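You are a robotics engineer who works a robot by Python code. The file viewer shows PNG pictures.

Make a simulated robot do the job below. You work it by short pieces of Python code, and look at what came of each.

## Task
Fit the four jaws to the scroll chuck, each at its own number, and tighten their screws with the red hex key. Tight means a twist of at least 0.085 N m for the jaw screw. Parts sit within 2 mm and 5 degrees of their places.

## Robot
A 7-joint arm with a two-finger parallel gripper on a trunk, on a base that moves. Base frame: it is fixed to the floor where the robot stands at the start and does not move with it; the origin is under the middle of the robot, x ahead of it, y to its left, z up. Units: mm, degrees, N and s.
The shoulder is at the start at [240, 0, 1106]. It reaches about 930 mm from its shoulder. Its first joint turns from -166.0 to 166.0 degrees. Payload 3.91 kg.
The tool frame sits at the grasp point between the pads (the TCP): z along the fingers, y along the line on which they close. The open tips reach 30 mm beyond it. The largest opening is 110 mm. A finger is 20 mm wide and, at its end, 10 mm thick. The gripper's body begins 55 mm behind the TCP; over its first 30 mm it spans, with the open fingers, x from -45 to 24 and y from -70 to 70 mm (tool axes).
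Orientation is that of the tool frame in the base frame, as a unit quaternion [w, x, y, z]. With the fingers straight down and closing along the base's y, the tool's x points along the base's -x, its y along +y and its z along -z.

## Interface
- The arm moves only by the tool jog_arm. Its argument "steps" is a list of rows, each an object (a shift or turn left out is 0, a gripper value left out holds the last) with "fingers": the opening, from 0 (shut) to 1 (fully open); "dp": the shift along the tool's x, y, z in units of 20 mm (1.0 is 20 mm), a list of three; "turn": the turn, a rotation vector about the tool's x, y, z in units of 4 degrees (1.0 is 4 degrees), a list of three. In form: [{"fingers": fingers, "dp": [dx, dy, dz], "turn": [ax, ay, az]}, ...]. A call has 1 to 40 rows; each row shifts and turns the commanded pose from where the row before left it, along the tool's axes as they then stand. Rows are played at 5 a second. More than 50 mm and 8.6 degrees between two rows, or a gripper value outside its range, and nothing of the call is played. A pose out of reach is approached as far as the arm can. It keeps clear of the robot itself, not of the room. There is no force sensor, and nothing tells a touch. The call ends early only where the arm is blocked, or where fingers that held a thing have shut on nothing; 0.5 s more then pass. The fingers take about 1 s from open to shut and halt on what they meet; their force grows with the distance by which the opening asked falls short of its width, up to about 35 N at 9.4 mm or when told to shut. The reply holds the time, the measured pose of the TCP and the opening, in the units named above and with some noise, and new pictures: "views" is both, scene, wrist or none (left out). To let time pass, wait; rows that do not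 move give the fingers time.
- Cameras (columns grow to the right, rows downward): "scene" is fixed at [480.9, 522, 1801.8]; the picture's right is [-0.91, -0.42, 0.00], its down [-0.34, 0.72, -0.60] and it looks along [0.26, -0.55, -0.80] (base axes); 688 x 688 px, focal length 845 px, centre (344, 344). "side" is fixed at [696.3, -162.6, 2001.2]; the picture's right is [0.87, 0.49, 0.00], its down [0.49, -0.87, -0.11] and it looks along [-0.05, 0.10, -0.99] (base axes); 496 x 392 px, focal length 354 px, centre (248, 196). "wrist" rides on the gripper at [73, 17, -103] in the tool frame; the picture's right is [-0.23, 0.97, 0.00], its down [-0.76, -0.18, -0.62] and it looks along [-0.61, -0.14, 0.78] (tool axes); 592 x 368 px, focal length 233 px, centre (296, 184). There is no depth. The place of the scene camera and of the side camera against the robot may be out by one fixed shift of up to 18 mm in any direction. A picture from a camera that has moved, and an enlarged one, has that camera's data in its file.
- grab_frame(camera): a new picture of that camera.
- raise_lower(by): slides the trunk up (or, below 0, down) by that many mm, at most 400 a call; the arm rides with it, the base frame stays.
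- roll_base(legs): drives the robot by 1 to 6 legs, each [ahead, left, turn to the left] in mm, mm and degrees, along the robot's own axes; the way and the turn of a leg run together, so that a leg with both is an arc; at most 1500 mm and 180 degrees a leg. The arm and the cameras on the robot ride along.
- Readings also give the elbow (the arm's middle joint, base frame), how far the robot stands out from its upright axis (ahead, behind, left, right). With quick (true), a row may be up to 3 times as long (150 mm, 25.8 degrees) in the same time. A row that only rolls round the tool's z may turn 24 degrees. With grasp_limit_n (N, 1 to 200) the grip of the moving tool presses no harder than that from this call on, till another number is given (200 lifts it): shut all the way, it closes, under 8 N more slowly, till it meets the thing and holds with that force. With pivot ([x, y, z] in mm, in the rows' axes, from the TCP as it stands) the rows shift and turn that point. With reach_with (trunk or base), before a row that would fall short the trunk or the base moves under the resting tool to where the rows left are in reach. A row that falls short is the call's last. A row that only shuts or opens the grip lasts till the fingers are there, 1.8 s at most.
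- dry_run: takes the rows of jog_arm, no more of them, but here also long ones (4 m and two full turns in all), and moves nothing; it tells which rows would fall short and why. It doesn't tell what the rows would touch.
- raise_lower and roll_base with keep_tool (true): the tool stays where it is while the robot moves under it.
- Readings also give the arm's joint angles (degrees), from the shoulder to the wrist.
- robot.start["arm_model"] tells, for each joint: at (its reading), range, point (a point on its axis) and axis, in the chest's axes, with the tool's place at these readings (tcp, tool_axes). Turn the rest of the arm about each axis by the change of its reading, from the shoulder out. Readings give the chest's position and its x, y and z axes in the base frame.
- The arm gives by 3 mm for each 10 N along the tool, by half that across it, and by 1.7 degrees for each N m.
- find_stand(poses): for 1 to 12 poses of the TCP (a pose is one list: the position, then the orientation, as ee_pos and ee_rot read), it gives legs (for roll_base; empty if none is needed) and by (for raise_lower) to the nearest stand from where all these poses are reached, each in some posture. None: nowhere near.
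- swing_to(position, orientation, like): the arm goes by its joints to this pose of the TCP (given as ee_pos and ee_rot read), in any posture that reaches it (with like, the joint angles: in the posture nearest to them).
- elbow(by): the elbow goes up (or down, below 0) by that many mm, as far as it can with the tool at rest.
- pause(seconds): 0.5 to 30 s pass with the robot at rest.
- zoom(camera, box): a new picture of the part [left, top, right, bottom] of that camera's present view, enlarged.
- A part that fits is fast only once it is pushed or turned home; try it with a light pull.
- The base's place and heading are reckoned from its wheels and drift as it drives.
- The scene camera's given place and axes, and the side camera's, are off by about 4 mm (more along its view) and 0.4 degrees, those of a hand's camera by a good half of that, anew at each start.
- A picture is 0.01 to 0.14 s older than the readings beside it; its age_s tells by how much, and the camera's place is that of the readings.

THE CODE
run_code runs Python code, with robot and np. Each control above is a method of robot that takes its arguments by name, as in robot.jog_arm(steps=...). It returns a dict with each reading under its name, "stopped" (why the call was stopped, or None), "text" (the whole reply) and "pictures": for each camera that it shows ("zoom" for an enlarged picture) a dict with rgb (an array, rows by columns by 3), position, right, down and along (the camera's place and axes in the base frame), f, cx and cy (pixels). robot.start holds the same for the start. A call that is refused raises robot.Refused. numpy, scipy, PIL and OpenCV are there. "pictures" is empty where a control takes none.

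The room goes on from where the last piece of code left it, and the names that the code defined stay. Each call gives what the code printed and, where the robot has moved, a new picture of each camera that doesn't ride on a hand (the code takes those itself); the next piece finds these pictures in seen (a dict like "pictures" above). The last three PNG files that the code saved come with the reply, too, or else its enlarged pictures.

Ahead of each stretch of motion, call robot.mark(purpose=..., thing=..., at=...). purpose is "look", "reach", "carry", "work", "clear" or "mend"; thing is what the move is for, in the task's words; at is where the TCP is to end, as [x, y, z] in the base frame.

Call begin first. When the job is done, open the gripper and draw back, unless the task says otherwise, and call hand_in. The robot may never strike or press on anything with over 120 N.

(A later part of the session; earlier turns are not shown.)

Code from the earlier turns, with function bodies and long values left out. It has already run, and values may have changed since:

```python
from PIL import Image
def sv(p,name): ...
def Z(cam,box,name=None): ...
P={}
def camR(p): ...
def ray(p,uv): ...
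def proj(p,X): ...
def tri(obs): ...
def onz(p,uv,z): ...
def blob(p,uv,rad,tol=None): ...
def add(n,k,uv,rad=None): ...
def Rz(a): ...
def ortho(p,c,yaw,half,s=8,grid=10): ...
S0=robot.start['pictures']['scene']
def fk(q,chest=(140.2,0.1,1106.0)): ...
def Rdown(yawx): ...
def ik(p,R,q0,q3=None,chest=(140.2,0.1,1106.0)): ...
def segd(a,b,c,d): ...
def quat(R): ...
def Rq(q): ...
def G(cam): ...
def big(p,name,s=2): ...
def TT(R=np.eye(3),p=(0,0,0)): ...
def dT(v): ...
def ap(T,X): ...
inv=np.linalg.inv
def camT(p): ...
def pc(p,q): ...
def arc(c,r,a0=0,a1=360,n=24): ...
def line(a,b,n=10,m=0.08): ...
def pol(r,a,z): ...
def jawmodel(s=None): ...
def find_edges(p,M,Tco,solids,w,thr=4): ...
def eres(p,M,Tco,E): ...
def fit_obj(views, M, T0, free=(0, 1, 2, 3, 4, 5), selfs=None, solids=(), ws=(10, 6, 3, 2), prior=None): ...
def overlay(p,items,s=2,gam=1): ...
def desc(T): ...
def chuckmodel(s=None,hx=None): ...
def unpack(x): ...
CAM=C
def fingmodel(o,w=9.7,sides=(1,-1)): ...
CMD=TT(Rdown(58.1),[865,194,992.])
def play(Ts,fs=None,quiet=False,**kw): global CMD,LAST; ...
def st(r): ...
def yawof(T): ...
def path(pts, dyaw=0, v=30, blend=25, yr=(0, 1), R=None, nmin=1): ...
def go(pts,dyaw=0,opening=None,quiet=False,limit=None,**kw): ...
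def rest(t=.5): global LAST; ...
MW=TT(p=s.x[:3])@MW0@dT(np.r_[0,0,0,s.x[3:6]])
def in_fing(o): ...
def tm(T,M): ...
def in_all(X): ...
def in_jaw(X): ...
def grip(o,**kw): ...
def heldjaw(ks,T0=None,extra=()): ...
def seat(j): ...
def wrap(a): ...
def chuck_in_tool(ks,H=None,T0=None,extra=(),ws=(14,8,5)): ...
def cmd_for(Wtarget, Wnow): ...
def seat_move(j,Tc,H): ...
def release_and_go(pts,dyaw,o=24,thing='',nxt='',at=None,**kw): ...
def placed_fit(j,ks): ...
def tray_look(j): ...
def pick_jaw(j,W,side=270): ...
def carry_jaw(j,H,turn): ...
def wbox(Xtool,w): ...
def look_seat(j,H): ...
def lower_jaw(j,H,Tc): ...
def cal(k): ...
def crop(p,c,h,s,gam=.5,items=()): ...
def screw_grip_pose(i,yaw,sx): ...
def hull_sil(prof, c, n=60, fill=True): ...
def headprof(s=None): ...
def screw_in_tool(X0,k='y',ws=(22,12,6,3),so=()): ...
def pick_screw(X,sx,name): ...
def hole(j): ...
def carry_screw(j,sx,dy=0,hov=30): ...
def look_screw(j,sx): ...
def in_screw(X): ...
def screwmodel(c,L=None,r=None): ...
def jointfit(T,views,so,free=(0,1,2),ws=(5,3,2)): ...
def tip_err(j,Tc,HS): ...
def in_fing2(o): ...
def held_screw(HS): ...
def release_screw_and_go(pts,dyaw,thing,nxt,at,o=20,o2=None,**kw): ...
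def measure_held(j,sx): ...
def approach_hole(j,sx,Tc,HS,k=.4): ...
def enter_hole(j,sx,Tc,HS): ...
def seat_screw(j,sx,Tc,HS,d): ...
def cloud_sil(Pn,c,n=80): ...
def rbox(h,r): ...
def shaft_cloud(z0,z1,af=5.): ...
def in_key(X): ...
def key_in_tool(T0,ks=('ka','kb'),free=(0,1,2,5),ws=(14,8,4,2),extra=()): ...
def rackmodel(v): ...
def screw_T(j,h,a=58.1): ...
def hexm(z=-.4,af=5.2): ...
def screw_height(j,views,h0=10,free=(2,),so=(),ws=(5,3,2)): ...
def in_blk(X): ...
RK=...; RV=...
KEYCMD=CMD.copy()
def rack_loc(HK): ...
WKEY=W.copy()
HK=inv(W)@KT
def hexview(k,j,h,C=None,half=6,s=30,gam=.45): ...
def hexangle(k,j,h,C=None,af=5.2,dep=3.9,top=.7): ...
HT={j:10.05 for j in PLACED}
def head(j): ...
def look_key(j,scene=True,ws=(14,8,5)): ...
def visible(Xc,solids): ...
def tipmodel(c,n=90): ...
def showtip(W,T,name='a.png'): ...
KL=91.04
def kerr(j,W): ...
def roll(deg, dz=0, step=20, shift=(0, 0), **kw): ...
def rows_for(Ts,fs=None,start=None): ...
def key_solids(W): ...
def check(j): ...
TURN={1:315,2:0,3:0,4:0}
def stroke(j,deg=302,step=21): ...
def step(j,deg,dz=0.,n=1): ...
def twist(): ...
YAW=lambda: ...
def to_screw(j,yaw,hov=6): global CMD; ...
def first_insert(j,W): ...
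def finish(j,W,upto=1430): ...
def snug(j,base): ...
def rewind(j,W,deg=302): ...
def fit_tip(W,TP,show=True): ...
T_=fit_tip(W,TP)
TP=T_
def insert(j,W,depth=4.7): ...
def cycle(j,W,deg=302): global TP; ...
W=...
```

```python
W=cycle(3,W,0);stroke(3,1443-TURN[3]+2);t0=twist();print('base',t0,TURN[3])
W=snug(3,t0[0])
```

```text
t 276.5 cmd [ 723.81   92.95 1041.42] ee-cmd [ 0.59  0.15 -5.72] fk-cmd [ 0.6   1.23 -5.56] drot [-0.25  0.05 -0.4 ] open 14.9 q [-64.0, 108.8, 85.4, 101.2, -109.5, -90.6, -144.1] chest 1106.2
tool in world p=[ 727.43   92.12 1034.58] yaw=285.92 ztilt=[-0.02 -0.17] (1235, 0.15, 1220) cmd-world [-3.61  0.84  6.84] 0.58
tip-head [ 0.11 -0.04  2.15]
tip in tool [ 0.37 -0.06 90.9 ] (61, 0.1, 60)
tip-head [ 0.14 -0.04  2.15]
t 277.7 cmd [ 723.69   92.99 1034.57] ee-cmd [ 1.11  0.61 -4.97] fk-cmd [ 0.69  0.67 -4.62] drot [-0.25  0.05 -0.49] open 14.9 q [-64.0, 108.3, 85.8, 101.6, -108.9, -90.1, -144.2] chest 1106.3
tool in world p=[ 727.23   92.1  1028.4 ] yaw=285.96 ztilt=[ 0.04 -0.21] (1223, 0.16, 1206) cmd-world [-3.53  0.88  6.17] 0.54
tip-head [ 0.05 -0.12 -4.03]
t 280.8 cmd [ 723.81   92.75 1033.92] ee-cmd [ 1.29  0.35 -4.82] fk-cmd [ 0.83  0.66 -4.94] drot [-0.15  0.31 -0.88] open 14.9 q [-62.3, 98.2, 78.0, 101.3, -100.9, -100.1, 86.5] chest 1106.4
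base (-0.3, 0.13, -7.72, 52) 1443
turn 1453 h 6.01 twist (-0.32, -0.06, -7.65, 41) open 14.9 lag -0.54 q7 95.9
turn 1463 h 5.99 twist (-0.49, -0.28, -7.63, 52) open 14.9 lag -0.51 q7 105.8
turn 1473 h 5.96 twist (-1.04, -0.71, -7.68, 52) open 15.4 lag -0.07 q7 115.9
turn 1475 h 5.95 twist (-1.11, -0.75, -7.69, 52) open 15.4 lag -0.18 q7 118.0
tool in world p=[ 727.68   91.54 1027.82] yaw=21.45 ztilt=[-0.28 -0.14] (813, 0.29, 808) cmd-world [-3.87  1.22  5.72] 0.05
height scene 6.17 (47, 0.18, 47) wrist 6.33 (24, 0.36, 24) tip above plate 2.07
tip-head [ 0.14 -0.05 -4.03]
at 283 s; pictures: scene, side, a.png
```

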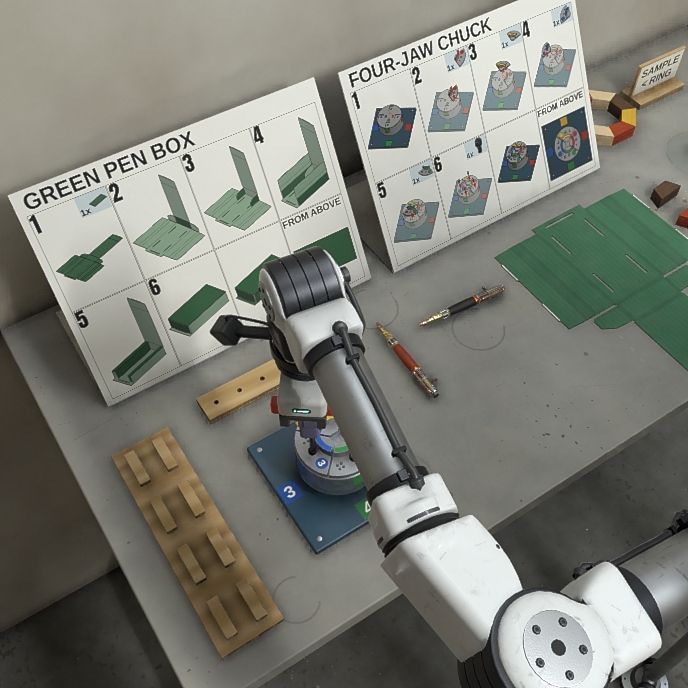

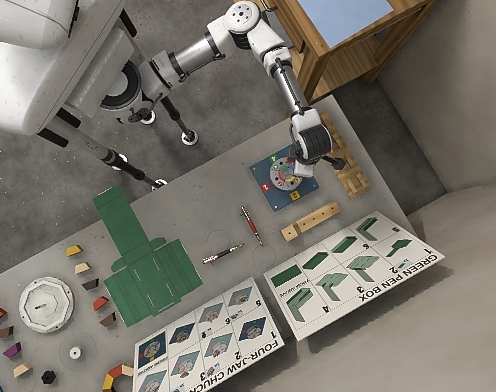

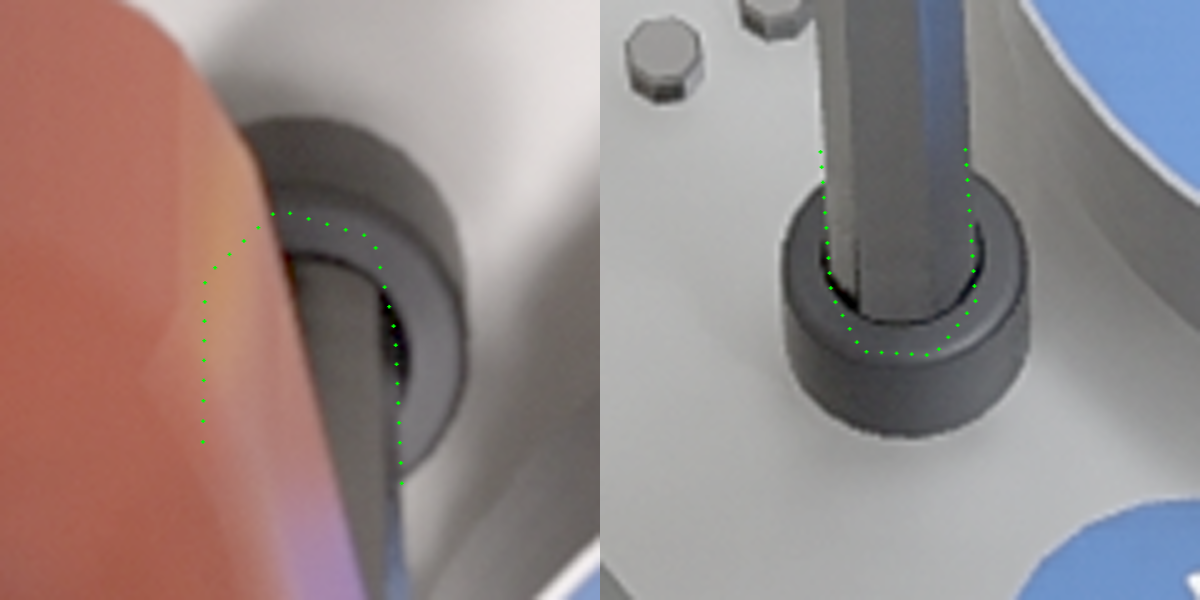

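```python
OFFT=np.array([-3.6,1.1,6.5])
W=to_screw(4,286.5,3.5);T_=fit_tip(W,TP);print(ap(W,T_[:3,3])-head(4),twist())
for j in(2,3):print('screw',j,screw_height(j,[(P['s8'],CAM['s'])],6.1),hexangle('s8',j,6.1,dep=3.7))
sv(P['s8'],'b.png')
```

```text
t 290.3 cmd [ 675.51   81.75 1045.93] ee-cmd [ 0.59  1.75 -7.13] fk-cmd [ 0.35  1.33 -5.54] drot [ 0.07  0.09 -0.81] open 15.1 q [-69.6, 109.5, 81.8, 111.2, -111.1, -90.3, -148.8] chest 1106.1
tool in world p=[ 678.62   81.3  1038.71] yaw=285.78 ztilt=[-0.09  0.17] (1065, 0.14, 1060) cmd-world [-3.11  0.45  7.22] 0.72
tip-head [-0.64  0.93  2.92]
tip in tool [ 0.62 -0.09 90.9 ] (56, 0.19, 53)
[-0.54  0.7   2.92] (-0.6, -0.43, -7.61, 55)
screw 2 (array([34.95,  0.  ,  6.05]), (39, 0.11, 39)) (np.float64(19.0), 760, 412)
screw 3 (array([34.95,  0.  ,  6.16]), (61, 0.1, 61)) (np.float64(31.0), 775, 370)
at 290 s; pictures: scene, side, a.png, b.png
```

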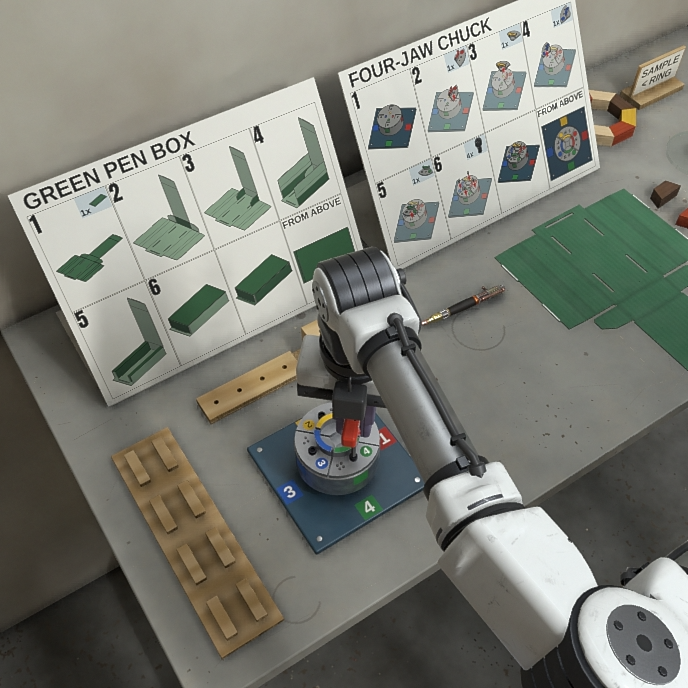

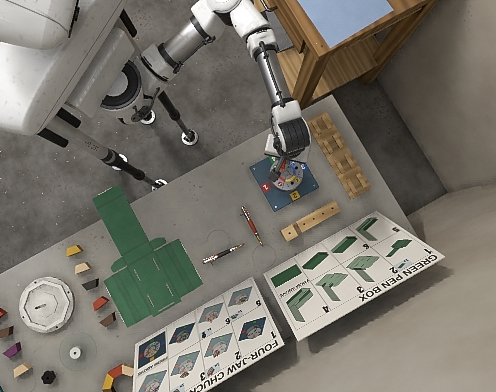

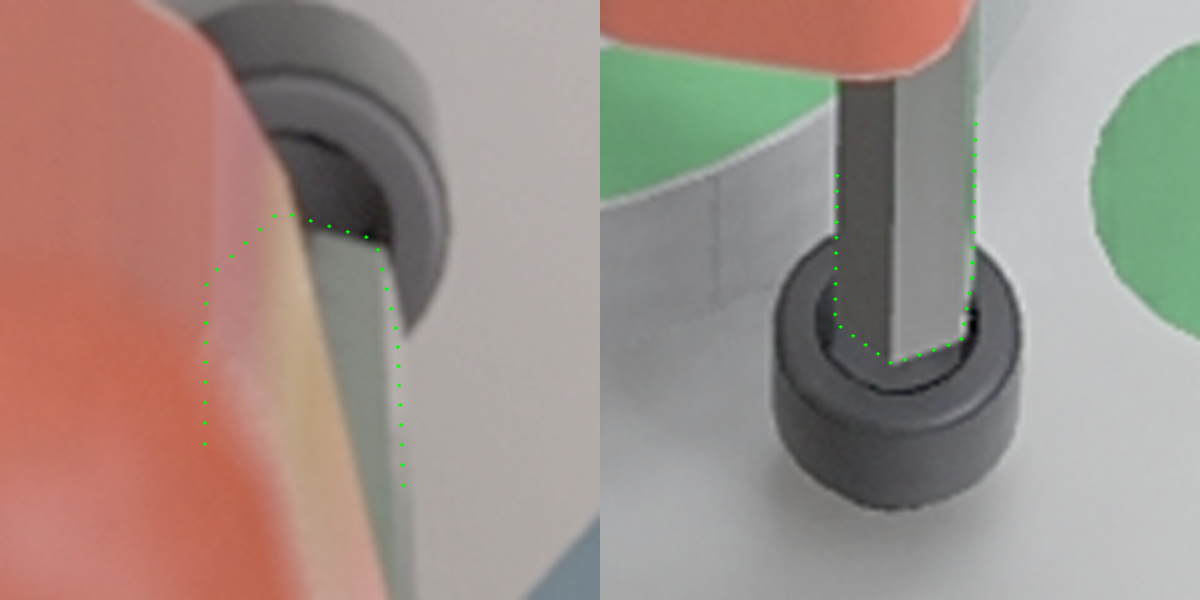

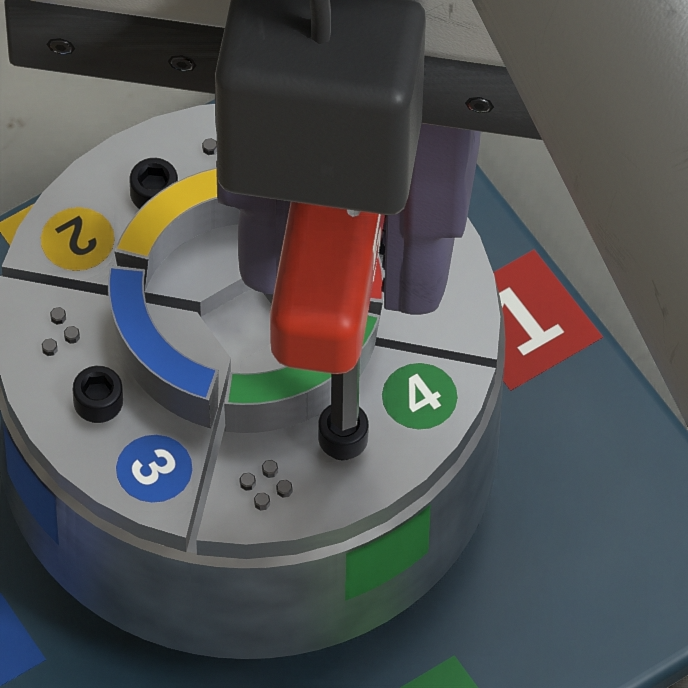

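```python
TP=T_;TP[0,3]=.5
W=insert(4,W);assert kerr(4,W)[2]<-3
robot.mark(purpose='work',thing='jaw screw 4',at=list(CMD[:3,3]))
stroke(4,306);W,a,b=check(4);assert min(abs(a-HT[4]),abs(b-HT[4]))<.25
for i in range(3): W=cycle(4,W)
print(TURN,HT,twist())
```

```text
tip-head [-0.57  0.81  2.92]
t 291.7 cmd [ 676.     81.07 1038.31] ee-cmd [-0.5   0.23 -5.61] fk-cmd [ 0.63  1.56 -5.37] drot [ 0.07  0.09 -1.06] open 15.1 q [-69.4, 108.9, 82.5, 111.5, -110.3, -89.8, -148.9] chest 1106.1
tool in world p=[ 679.28   80.64 1031.61] yaw=285.64 ztilt=[-0.06  0.04] (1047, 0.14, 1038) cmd-world [-3.28  0.43  6.7 ] 0.86
tip-head [ 0.14 -0.07 -4.18]
t 295.3 cmd [ 676.16   80.75 1037.46] ee-cmd [ 1.74  1.35 -5.46] fk-cmd [ 0.57  1.48 -5.14] drot [ 0.13  0.09 -0.65] open 15.1 q [-67.1, 97.8, 75.4, 111.5, -102.8, -100.6, 153.6] chest 1106.2
tool in world p=[ 679.5    80.38 1030.84] yaw=340.28 ztilt=[-0.12  0.05] (1291, 0.18, 1273) cmd-world [-3.34  0.37  6.63] 0.22
height scene 9.22 (48, 0.18, 48) wrist 9.09 (20, 0.25, 19) tip above plate 5.09
tip-head [ 0.53  0.05 -4.11]
t 299.1 cmd [ 676.02   81.08 1045.02] ee-cmd [-0.52  0.62 -7.42] fk-cmd [-0.21  1.09 -6.57] drot [ 0.05  0.25 -0.89] open 15.1 q [-69.4, 109.2, 81.9, 111.3, -110.8, -90.4, -145.0] chest 1106.2
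tool in world p=[ 678.71   80.   1037.47] yaw=281.82 ztilt=[-0.12  0.18] (1060, 0.14, 1049) cmd-world [-2.69  1.08  7.54] 0.68
tip-head [-0.57 -0.5   2.52]
tip in tool [ 0.28  0.07 90.9 ] (55, 0.11, 54)
tip-head [-0.77 -0.33  2.52]
t 300.4 cmd [ 676.68   81.35 1037.79] ee-cmd [ 0.32 -0.55 -4.99] fk-cmd [-0.01  0.91 -5.86] drot [-0.16 -0.02 -1.05] open 15.1 q [-69.3, 108.6, 82.5, 111.5, -110.1, -89.9, -144.9] chest 1106.3
tool in world p=[ 679.58   80.37 1030.77] yaw=281.64 ztilt=[-0.1   0.03] (1039, 0.14, 1027) cmd-world [-2.9   0.99  7.02] 0.86
tip-head [ 0.14 -0.2  -4.18]
t 303.9 cmd [ 676.67   81.15 1036.95] ee-cmd [-1.07  0.65 -5.75] fk-cmd [ 0.17  1.36 -5.86] drot [-0.11  0.02 -1.01] open 15.1 q [-67.1, 97.5, 75.5, 111.5, -102.6, -100.6, 153.8] chest 1106.9
tool in world p=[ 679.7    80.58 1029.92] yaw=339.86 ztilt=[-0.15 -0.13] (1283, 0.18, 1270) cmd-world [-3.03  0.57  7.04] 0.64
height scene 8.37 (47, 0.19, 47) wrist 8.38 (18, 0.21, 18) tip above plate 4.18
tip-head [ 0.43 -0.11 -4.2 ]
t 307.9 cmd [ 676.68   81.35 1044.59] ee-cmd [ 1.72  0.15 -6.79] fk-cmd [ 1.63  2.12 -8.14] drot [-0.11  0.23 -0.89] open 15.1 q [-69.3, 109.6, 82.3, 110.9, -111.2, -90.1, -144.5] chest 1104.2
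tool in world p=[ 680.31   80.89 1036.19] yaw=281.70 ztilt=[-0.25  0.08] (1039, 0.14, 1032) cmd-world [-3.63  0.46  8.4 ] 0.8
tip-head [0.62 0.42 2.07]
tip in tool [ 0.11  0.13 90.9 ] (56, 0.15, 55)
tip-head [0.52 0.57 2.07]
t 309.3 cmd [ 676.23   80.87 1037.82] ee-cmd [ 1.17  0.43 -7.42] fk-cmd [ 1.59  1.92 -7.54] drot [-0.11  0.23 -1.05] open 15.1 q [-69.3, 109.1, 82.8, 111.4, -110.6, -89.6, -144.7] chest 1104.3
tool in world p=[ 679.78   80.13 1029.92] yaw=281.61 ztilt=[-0.22  0.06] (1039, 0.15, 1029) cmd-world [-3.55  0.74  7.9 ] 0.89
tip-head [ 0.05 -0.22 -4.2 ]
t 312.8 cmd [ 676.16   80.77 1036.98] ee-cmd [-0.16  1.53 -6.68] fk-cmd [ 1.24  1.88 -7.47] drot [-0.04 -0.23 -0.54] open 15.1 q [-67.4, 98.4, 75.9, 111.7, -103.2, -99.7, 153.7] chest 1104.3
tool in world p=[ 679.33   80.46 1029.19] yaw=340.04 ztilt=[ 0.06 -0.1 ] (1282, 0.18, 1263) cmd-world [-3.16  0.31  7.79] 0.46
height scene 7.57 (48, 0.2, 48) wrist 7.46 (17, 0.24, 17) tip above plate 3.44
tip-head [ 0.21 -0.18 -4.09]
t 316.6 cmd [ 676.23   80.87 1044.51] ee-cmd [ 1.77  0.63 -6.71] fk-cmd [ 1.89  2.76 -8.6 ] drot [-0.11  0.23 -0.73] open 15.1 q [-69.4, 109.3, 82.2, 111.1, -110.9, -90.1, -144.7] chest 1104.7
tool in world p=[ 679.83   80.92 1035.47] yaw=281.77 ztilt=[-0.14 -0.01] (1043, 0.14, 1028) cmd-world [-3.59 -0.05  9.04] 0.73
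tip-head [0.22 0.45 2.19]
tip in tool [ 0.01  0.05 90.9 ] (53, 0.17, 52)
tip-head [0.28 0.57 2.19]
t 318.0 cmd [ 676.     80.38 1037.62] ee-cmd [ 0.9   1.02 -8.32] fk-cmd [ 1.71  2.68 -8.37] drot [ 0.05  0.25 -0.89] open 15.1 q [-69.3, 108.8, 82.8, 111.5, -110.3, -89.7, -144.9] chest 1104.7
tool in world p=[ 679.72   80.07 1029.23] yaw=281.64 ztilt=[-0.21  0.06] (1031, 0.14, 1019) cmd-world [-3.72  0.32  8.4 ] 0.86
tip-head [ 0.06 -0.17 -4.05]
t 321.6 cmd [ 675.97   80.37 1036.78] ee-cmd [-0.37  1.43 -7.28] fk-cmd [ 1.17  1.99 -7.51] drot [-0.06 -0.34 -0.78] open 15.1 q [-67.6, 98.6, 76.3, 112.1, -103.0, -99.1, 153.8] chest 1106.3
tool in world p=[ 678.8    80.47 1028.36] yaw=339.77 ztilt=[ 0.27 -0.03] (1275, 0.18, 1261) cmd-world [-2.83 -0.1   8.42] 0.73
height scene 6.75 (48, 0.22, 48) wrist 6.73 (16, 0.25, 16) tip above plate 2.62
tip-head [-0.07  0.06 -4.08]
{1: 1481, 2: 1476, 3: 1475, 4: 1204} {1: 6.077777777777777, 2: 6.1, 3: 6.1, 4: 6.705555555555556} (-0.26, 0.0, -7.65, 57)
at 322 s; pictures: scene, side, a.png
```

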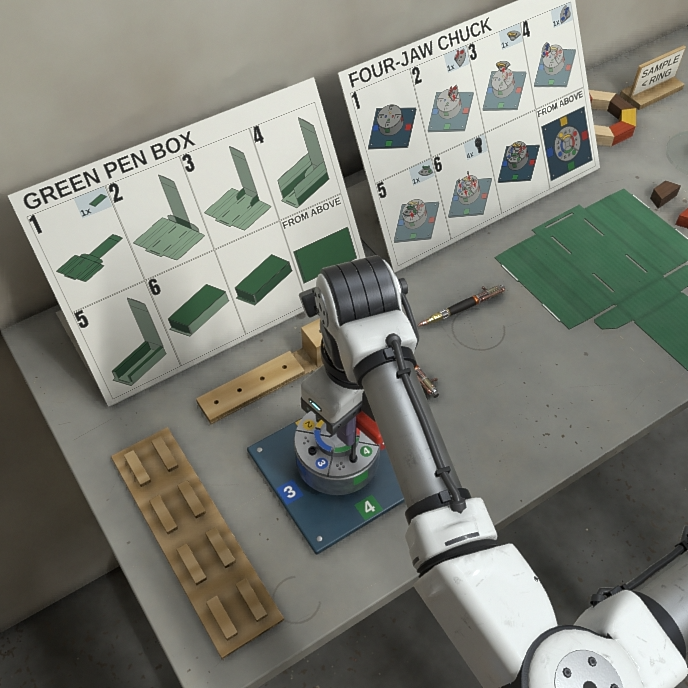

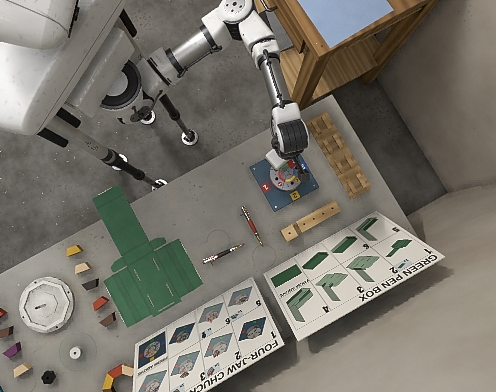

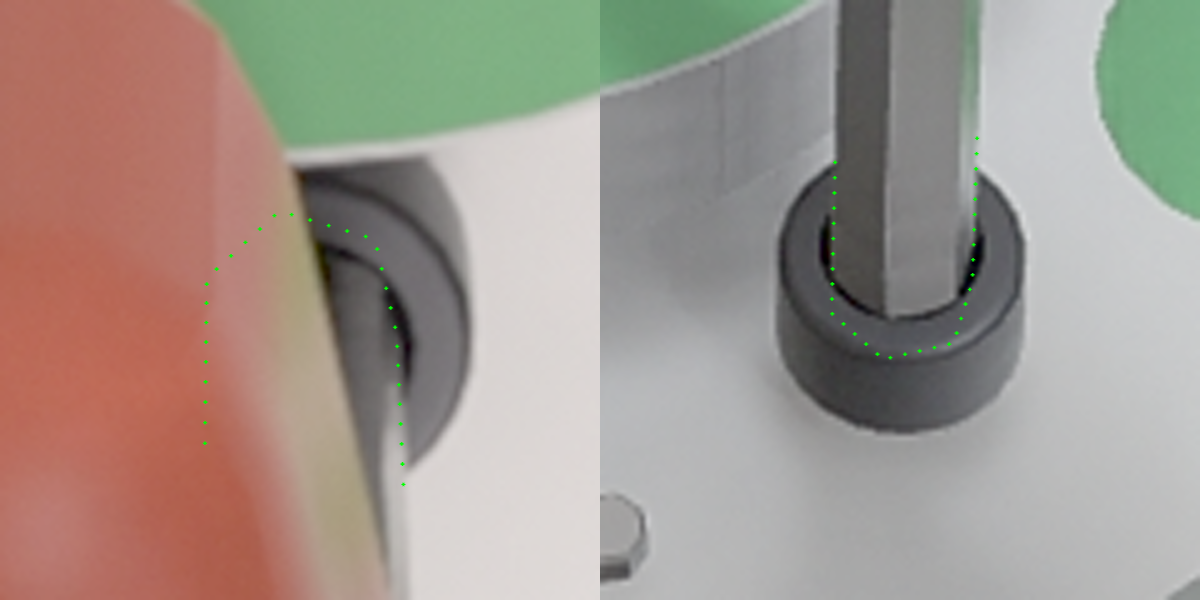

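```python
W=cycle(4,W,0);stroke(4,1450-TURN[4]+2);t0=twist();print('base',t0,TURN[4])
W=snug(4,t0[0])
```

```text
t 325.3 cmd [ 676.     80.38 1044.31] ee-cmd [ 0.6   2.12 -7.41] fk-cmd [ 1.63  2.54 -8.39] drot [ 0.14  0.18 -0.64] open 15.1 q [-69.4, 109.4, 82.4, 111.3, -110.8, -89.9, -145.0] chest 1106.0
tool in world p=[ 679.21   80.12 1035.14] yaw=281.86 ztilt=[-0.16  0.23] (1047, 0.14, 1039) cmd-world [-3.21  0.26  9.17] 0.64
tip-head [-0.37  0.15  2.69]
tip in tool [ 0.36  0.04 90.9 ] (55, 0.19, 53)
tip-head [-0.29 -0.2   2.69]
t 326.6 cmd [ 676.25   80.55 1036.92] ee-cmd [ 0.35  1.35 -8.22] fk-cmd [ 1.5   1.8  -7.96] drot [ 0.05  0.25 -1.05] open 15.1 q [-69.3, 108.8, 83.0, 111.7, -110.1, -89.4, -145.0] chest 1106.1
tool in world p=[ 679.55   80.27 1028.28] yaw=281.67 ztilt=[-0.16  0.1 ] (1029, 0.15, 1020) cmd-world [-3.31  0.28  8.64] 0.83
tip-head [ 0.06 -0.25 -4.17]
t 329.5 cmd [ 676.28   80.3  1036.23] ee-cmd [-0.48  0.4  -8.23] fk-cmd [ 1.25  1.97 -7.82] drot [ 0.14 -0.08 -0.89] open 15.1 q [-67.7, 99.8, 77.2, 111.9, -103.8, -98.1, 100.1] chest 1105.9
base (-0.34, 0.07, -7.71, 52) 1450
turn 1460 h 5.99 twist (-0.62, -0.17, -7.73, 51) open 15.1 lag -0.73 q7 110.1
turn 1470 h 5.97 twist (-1.06, -0.61, -7.73, 52) open 15.1 lag -0.61 q7 119.8
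tool in world p=[ 679.68   80.36 1027.61] yaw=14.01 ztilt=[-0.23 -0.06] (1230, 0.27, 1212) cmd-world [-3.41 -0.06  8.27] 0.49
height scene 6.17 (47, 0.19, 47) wrist 6.12 (13, 0.05, 13) tip above plate 1.86
tip-head [ 0.4  -0.   -4.24]
at 331 s; pictures: scene, side, a.png
```

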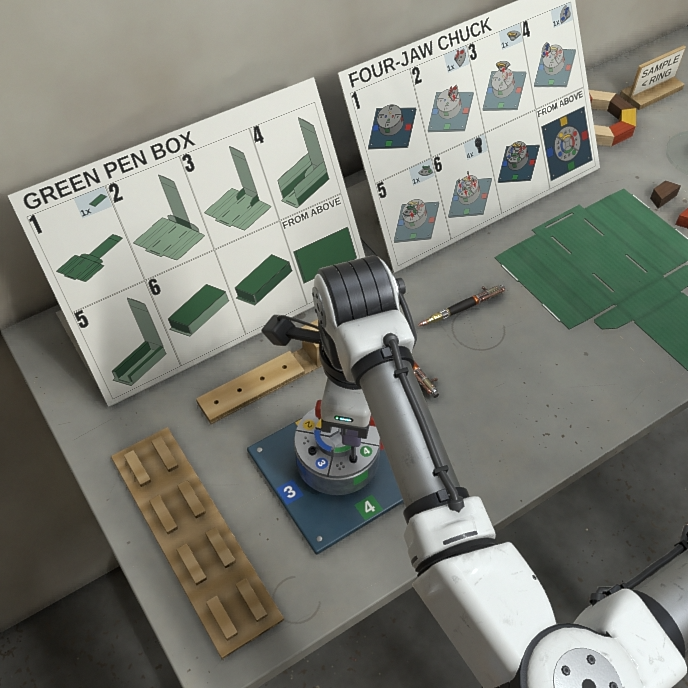

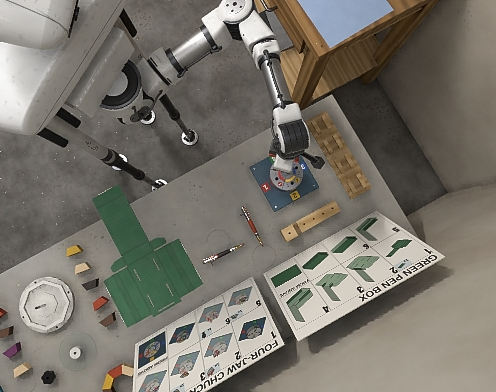

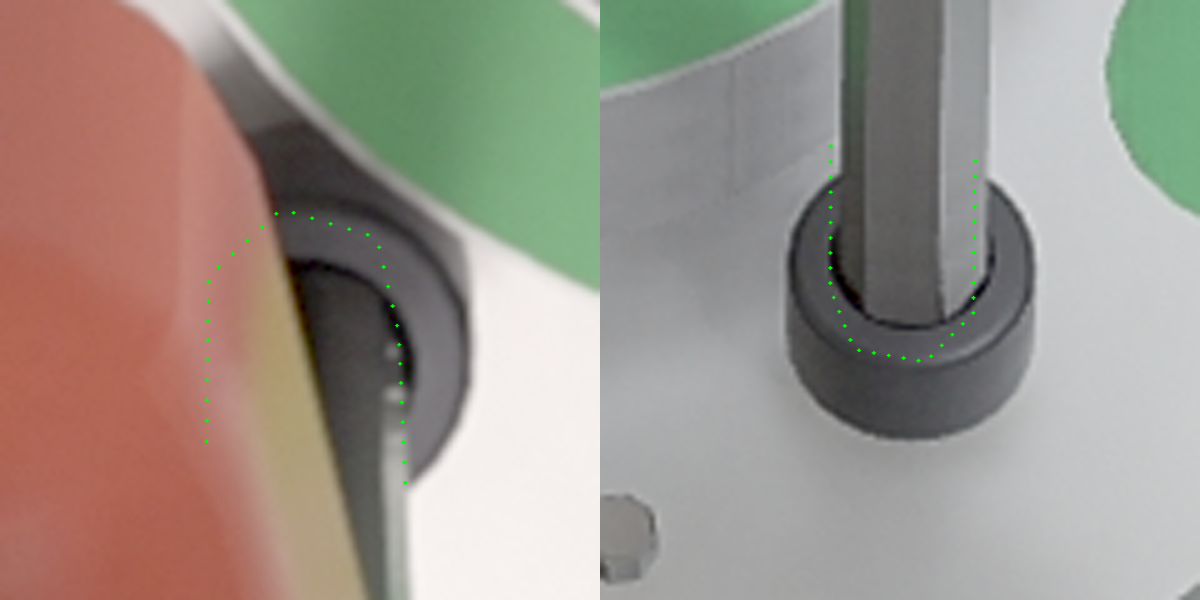

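```python
step(4,5,n=2);HT[4]=6.1;W,a,b=check(4)
print(desc(RK),RV,desc(WKEY))
```

```text
turn 1475 h 6.09 twist (-1.27, -0.77, -7.75, 52) open 15.1 lag -0.21 q7 124.3
tool in world p=[ 679.72   80.27 1027.58] yaw=9.49 ztilt=[-0.28  0.  ] (1237, 0.26, 1222) cmd-world [-3.44  0.03  8.28] 0.01
height scene 6.17 (47, 0.16, 47) wrist 6.15 (12, 0.07, 12) tip above plate 1.84
tip-head [ 0.36 -0.02 -4.26]
p=[806.64 -92.88 870.44] yaw=148.13 ztilt=[0. 0.] [ 59.82   3.29  19.88  40.05 184.57  19.87  37.88] p=[806.95 -92.83 953.08] yaw=148.08 ztilt=[0.13 0.33]
at 331 s; pictures: scene, side, a.png
```

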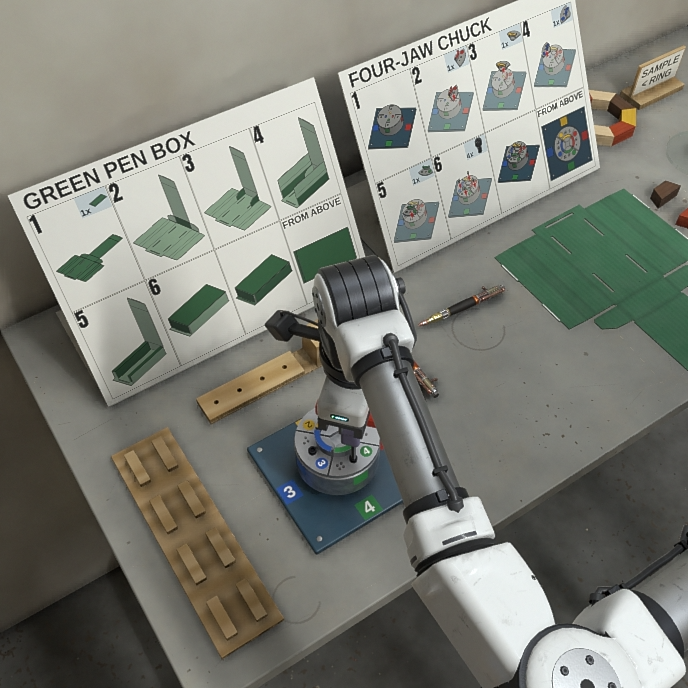

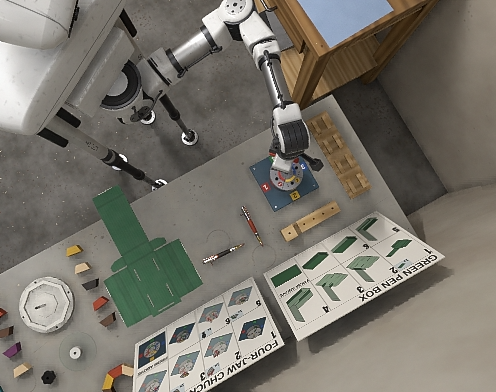

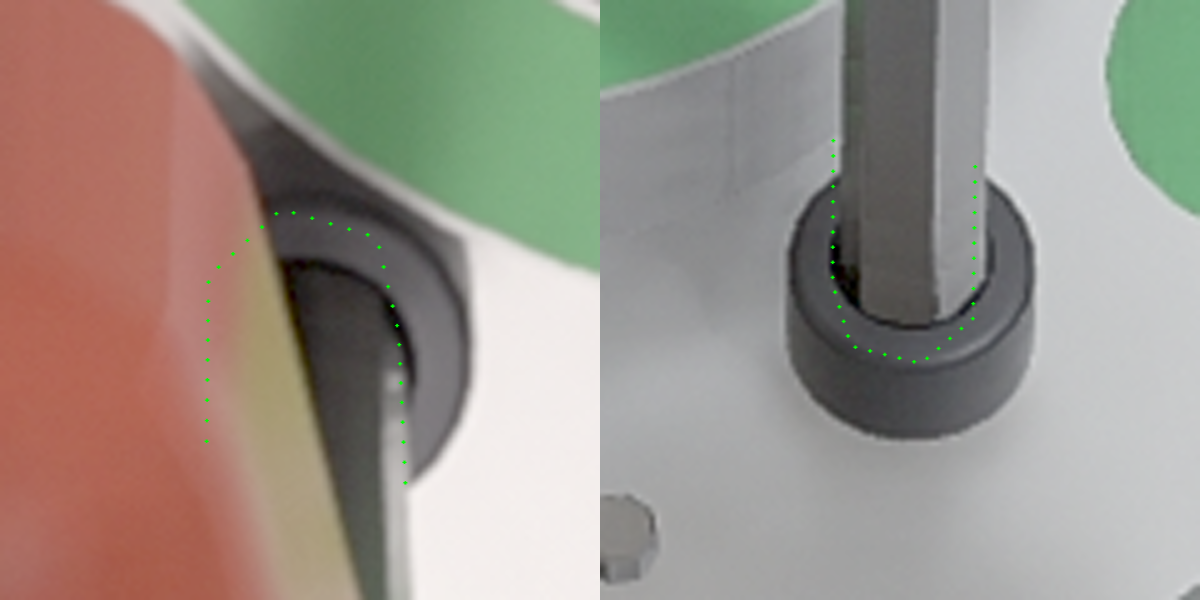

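```python
OFFT=np.array([-3.3,.3,9.0]);KHOLE=ap(RK,[0,0,RV[6]])
T=CMD.copy();pe=KHOLE+[0,0,90.9]+OFFT;zt=seat(1)[2,3]+30+KL+OFFT[2]
robot.mark(purpose='carry',thing='red hex key',at=list(KEYCMD[:3,3]))
pre=[TT(Rz(2.5)@T[:3,:3],T[:3,3]+[0,0,1]),TT(Rz(3.)@T[:3,:3],T[:3,3]+[0,0,4]),TT(Rz(3.5)@T[:3,:3],T[:3,3]+[0,0,9])]
dy=148.1+.7-YAW()-3.5;CMD=pre[-1].copy()
Ts=path([np.r_[T[:2,3],zt],np.r_[pe[:2],zt-8],pe+[0,0,7]],dy,v=30,blend=35);CMD=T;Ts=pre+Ts
t=robot.dry_run(steps=rows_for(Ts))['text'];assert 'every row' in t,t
play(Ts)
def look_rack():
    W=rack_loc(HK);P['xb']=Z('wrist',wbox([0,0,KL],99));u=pc(S0,ap(inv(CAM['s']),KHOLE));P['s8']=Z('scene',[int(u[0])-57,int(u[1])-70,int(u[0])+58,int(u[1])+45]);return W
W=look_rack();print(ap(W,TP[:3,3])-KHOLE);showtip(W,TP);sv(P['s8'],'b.png')
```

```text
t 336.7 cmd [ 803.34  -92.58 1015.22] ee-cmd [-2.54  0.18 -9.62] fk-cmd [-0.38  0.87 -8.99] drot [ 0.    0.   -1.07] open 15.0 q [-33.9, 107.1, 93.1, 84.9, -107.3, -88.6, -18.1] chest 1105.8
tool in world p=[ 804.54  -94.06 1003.97] yaw=147.94 ztilt=[0.14 0.17] (337, 0.14, 337) cmd-world [-1.19  1.48 11.25]
[-2.16 -0.68  4.76]
at 337 s; pictures: scene, side, a.png, b.png
```

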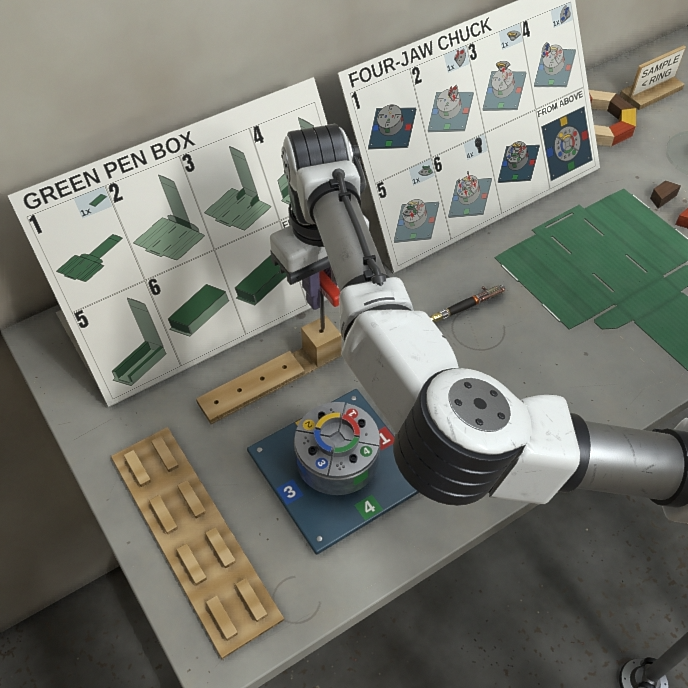

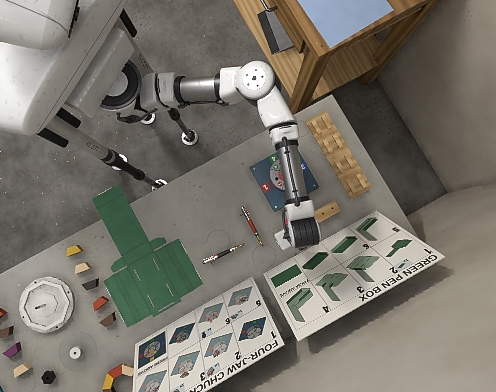

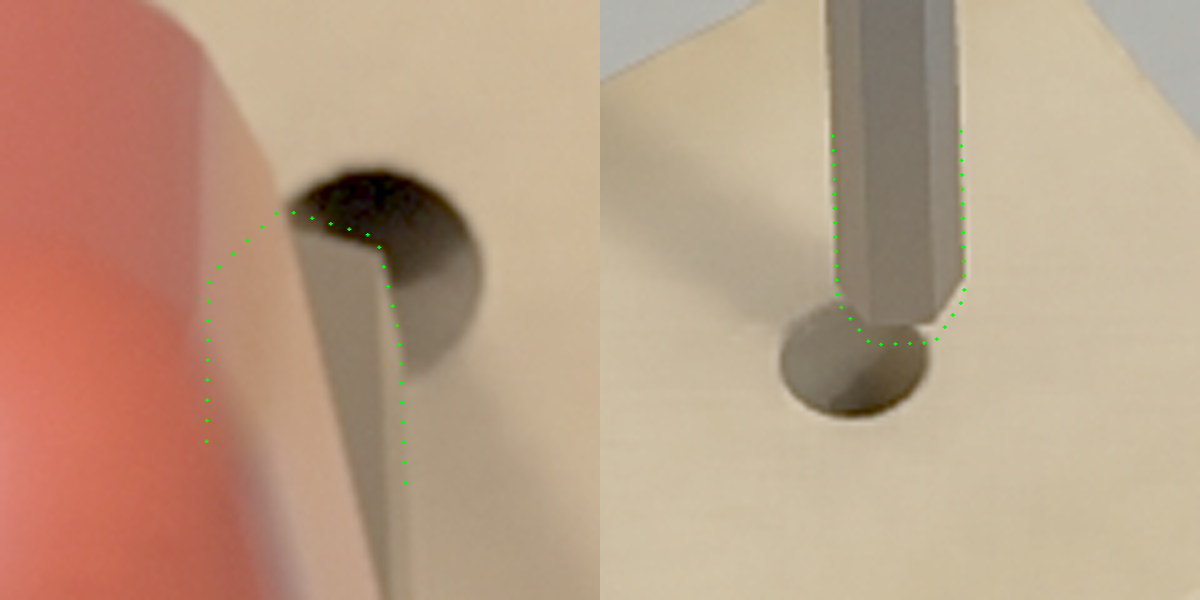

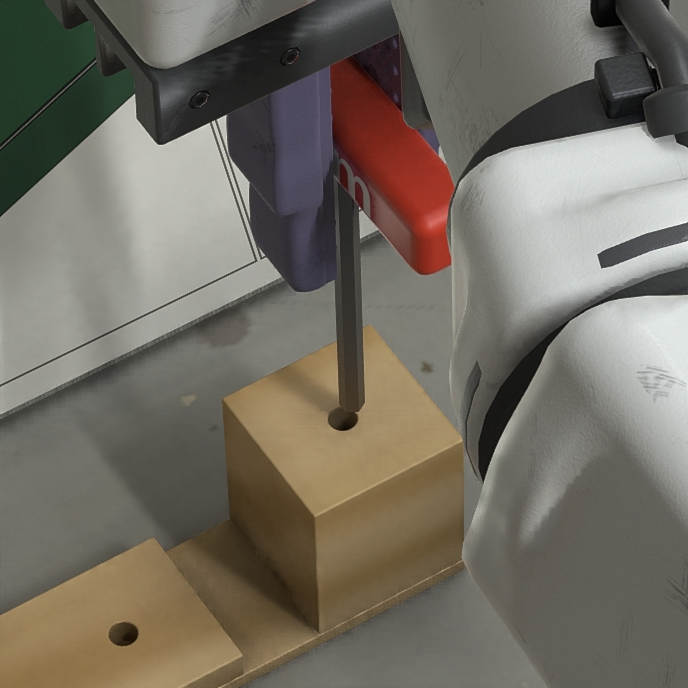

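```python
def tip_vs_hole(W):
    A=[];b=[];ims=[]
    for p,C in ((P['xb'],W@MW),(P['s8'],CAM['s'])):
        so=[(in_key,W@HK@TT(p=[0,.25,0]))]
        T=W@TP;Mt=tipmodel((inv(T)@C)[:3,3],160);T,e=fit_obj([(p,C)],Mt,T,(0,1),None,so,ws=(7,4,2))
        Mh=np.c_[arc([0,0,0],3.32,n=60),np.zeros(60)];Th,e2=fit_obj([(p,C)],Mh,TT(p=KHOLE),(0,1),None,so+[(lambda X:(np.hypot(X[...,0],X[...,1])<3.2)&(X[...,2]>-.3),T)],ws=(5,3,2))
        r=KHOLE-C[:3,3];r/=np.linalg.norm(r);Pm=np.eye(3)-np.outer(r,r);A.append(Pm);b.append(Pm@(T[:3,3]-Th[:3,3]));print(T[:3,3]-Th[:3,3],e,Th[:3,3]-KHOLE,e2)
        ims.append(crop(p,pc(p,ap(inv(C),T[:3,3])),60,5,.5,[ap(inv(C)@T,Mt[::3,:3]),ap(inv(C)@Th,Mh[::2,:3])]))
    d=np.linalg.lstsq(np.vstack(A),np.concatenate(b),rcond=None)[0];print('tip-hole',d);Image.fromarray(np.hstack(ims)).save('a.png');return d
d=tip_vs_hole(W);assert 3<d[2]<8
go([CMD[:3,3]-[.9*d[0],.9*d[1],d[2]-3]],v=2);W=look_rack();d=tip_vs_hole(W)
```

```text
[-2.44 -1.11  4.75] (53, 0.09, 50) [ 0.11 -0.1   0.  ] (37, 0.12, 37)
[-1.74 -1.43  4.75] (115, 0.15, 113) [ 0.08 -0.15  0.  ] (48, 0.1, 48)
tip-hole [-2.36 -0.86  5.6 ]
t 337.6 cmd [ 805.47  -91.81 1012.62] ee-cmd [-3.37 -0.39 -8.22] fk-cmd [-1.82 -0.12 -8.3 ] drot [ 0.    0.   -1.21] open 15.0 q [-33.8, 106.9, 93.2, 84.8, -107.1, -88.5, -17.9] chest 1105.8
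tool in world p=[ 805.41  -93.6  1003.09] yaw=147.83 ztilt=[0.15 0.12] (343, 0.14, 343) cmd-world [0.06 1.79 9.53]
[-1.57 -0.71  3.87] (53, 0.05, 50) [ 0.11 -0.1   0.  ] (32, 0.13, 32)
[-0.9  -0.96  3.87] (112, 0.13, 112) [ 0.07 -0.13  0.  ] (44, 0.08, 44)
tip-hole [-1.46 -0.5   4.56]
at 338 s; pictures: scene, side, a.png
```

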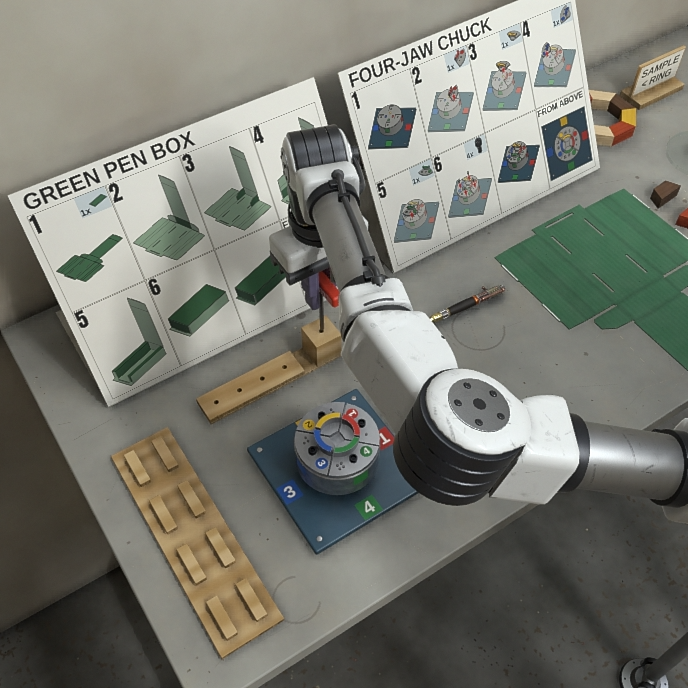

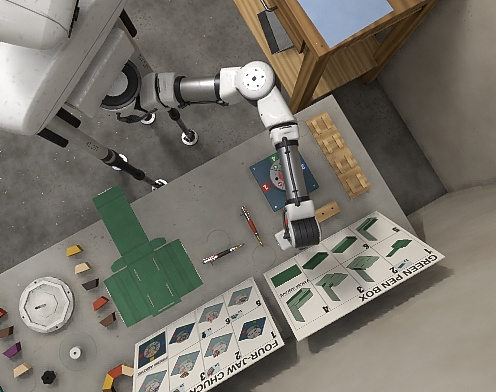

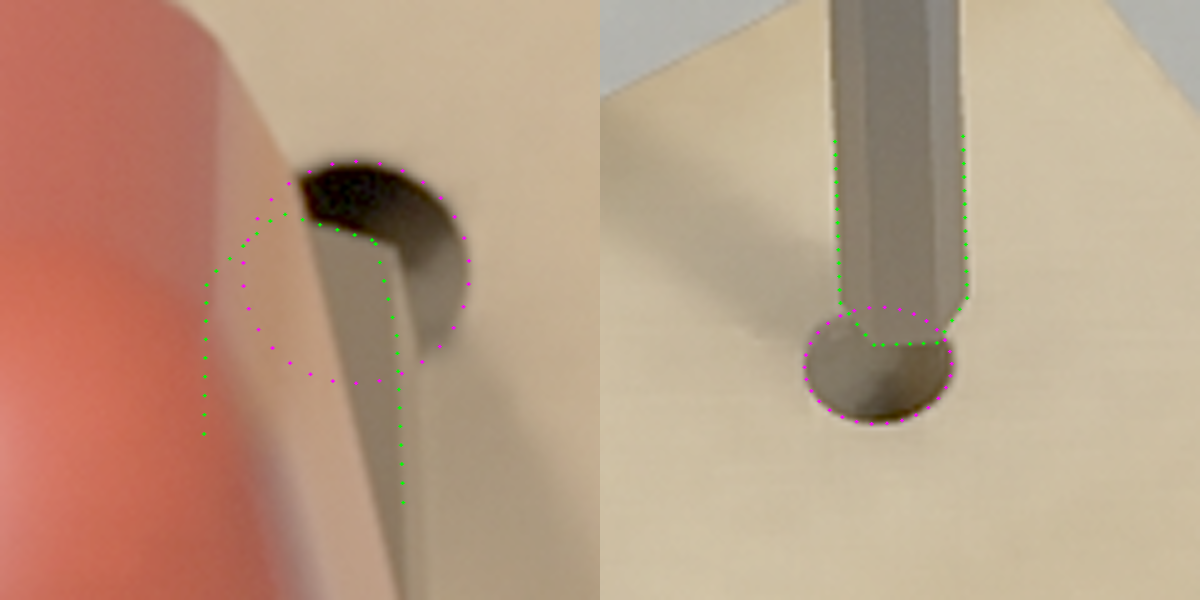

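```python
go([CMD[:3,3]+[1.15,.2,-2.5]],v=2);W=look_rack();TP=TT(Rdown(0),[.0,.55,90.2]);d=tip_vs_hole(W)
```

```text
t 338.4 cmd [ 806.62  -91.61 1010.12] ee-cmd [-1.42 -1.39 -9.02] fk-cmd [-1.35  0.07 -8.08] drot [ 0.    0.   -1.21] open 15.0 q [-33.7, 106.6, 93.3, 84.5, -106.9, -88.4, -17.8] chest 1105.8
tool in world p=[ 806.98  -93.46 1000.26] yaw=147.84 ztilt=[0.16 0.13] (342, 0.14, 342) cmd-world [-0.36  1.85  9.86]
[1.21 0.25 1.74] (33, 0.22, 27) [ 0.01 -0.08  0.  ] (15, 0.07, 15)
[ 0.52 -0.44  1.74] (114, 0.17, 114) [ 0.01 -0.12  0.  ] (38, 0.13, 38)
tip-hole [0.39 0.6  3.25]
at 338 s; pictures: scene, side, a.png
```

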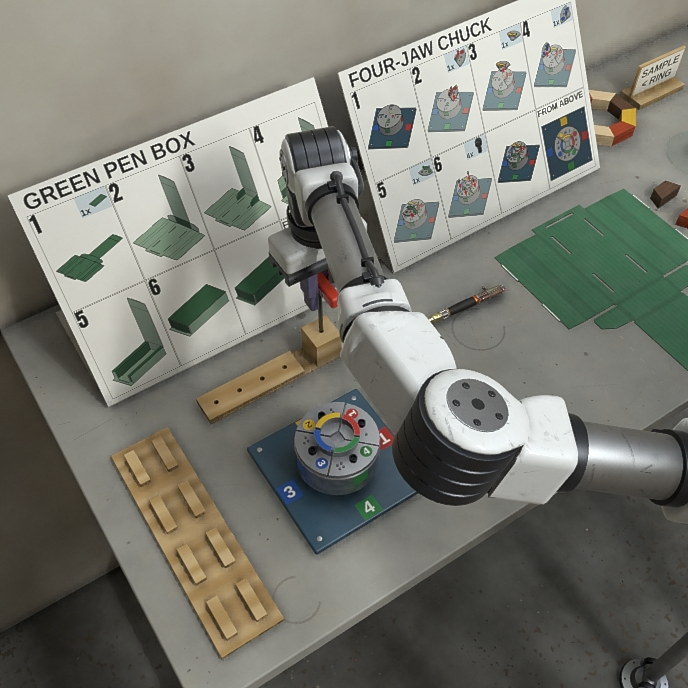

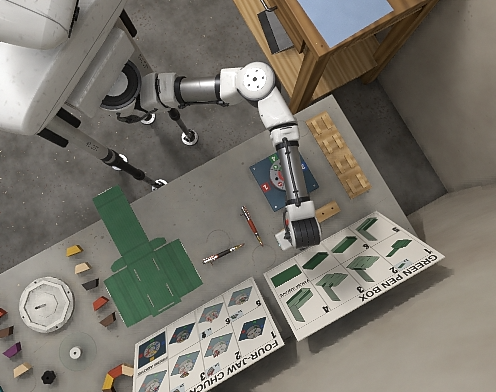

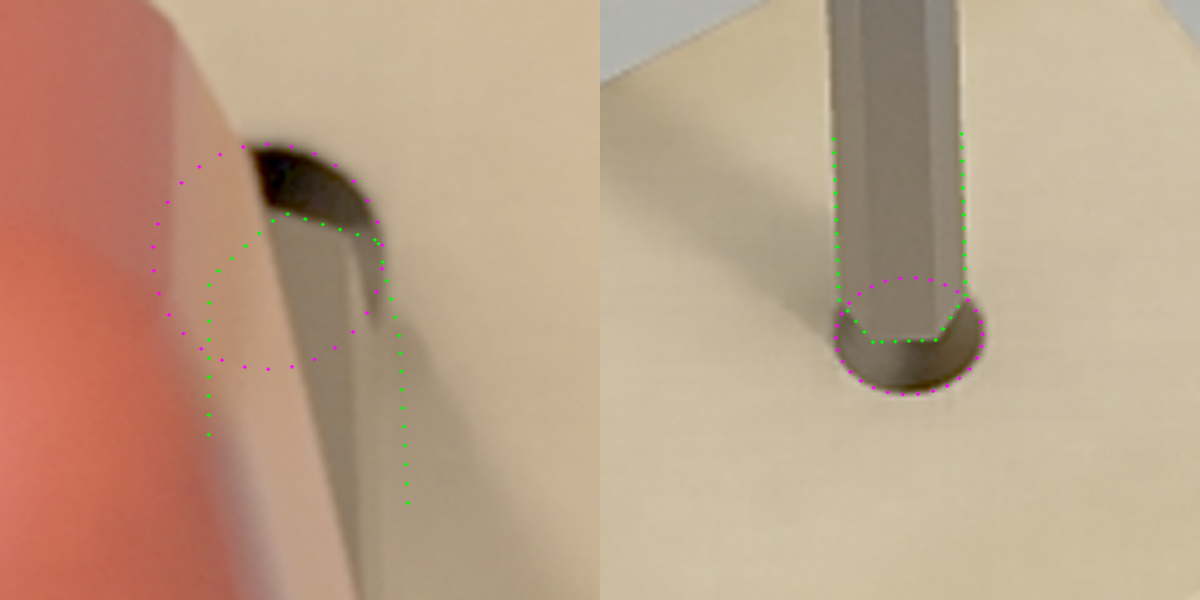

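```python
TP=TT(Rdown(0),[.3,.15,90.2])
go([CMD[:3,3]+[-.2,-.1,-1],CMD[:3,3]+[-.2,-.1,-6]],v=2,blend=.4);W=look_rack();print(ap(W,TP[:3,3])-KHOLE);showtip(W,TP)
```

```text
t 339.5 cmd [ 806.42  -91.71 1004.12] ee-cmd [-2.82  0.91 -8.32] fk-cmd [-1.19  0.03 -8.96] drot [ 0.    0.   -1.21] open 15.0 q [-33.7, 106.0, 93.6, 84.8, -106.3, -88.0, -17.9] chest 1105.8
tool in world p=[807.03 -93.46 993.5 ] yaw=147.85 ztilt=[0.14 0.13] (336, 0.13, 336) cmd-world [-0.61  1.75 10.61]
[ 0.44 -0.08 -5.01]
at 340 s; pictures: scene, side, a.png
```

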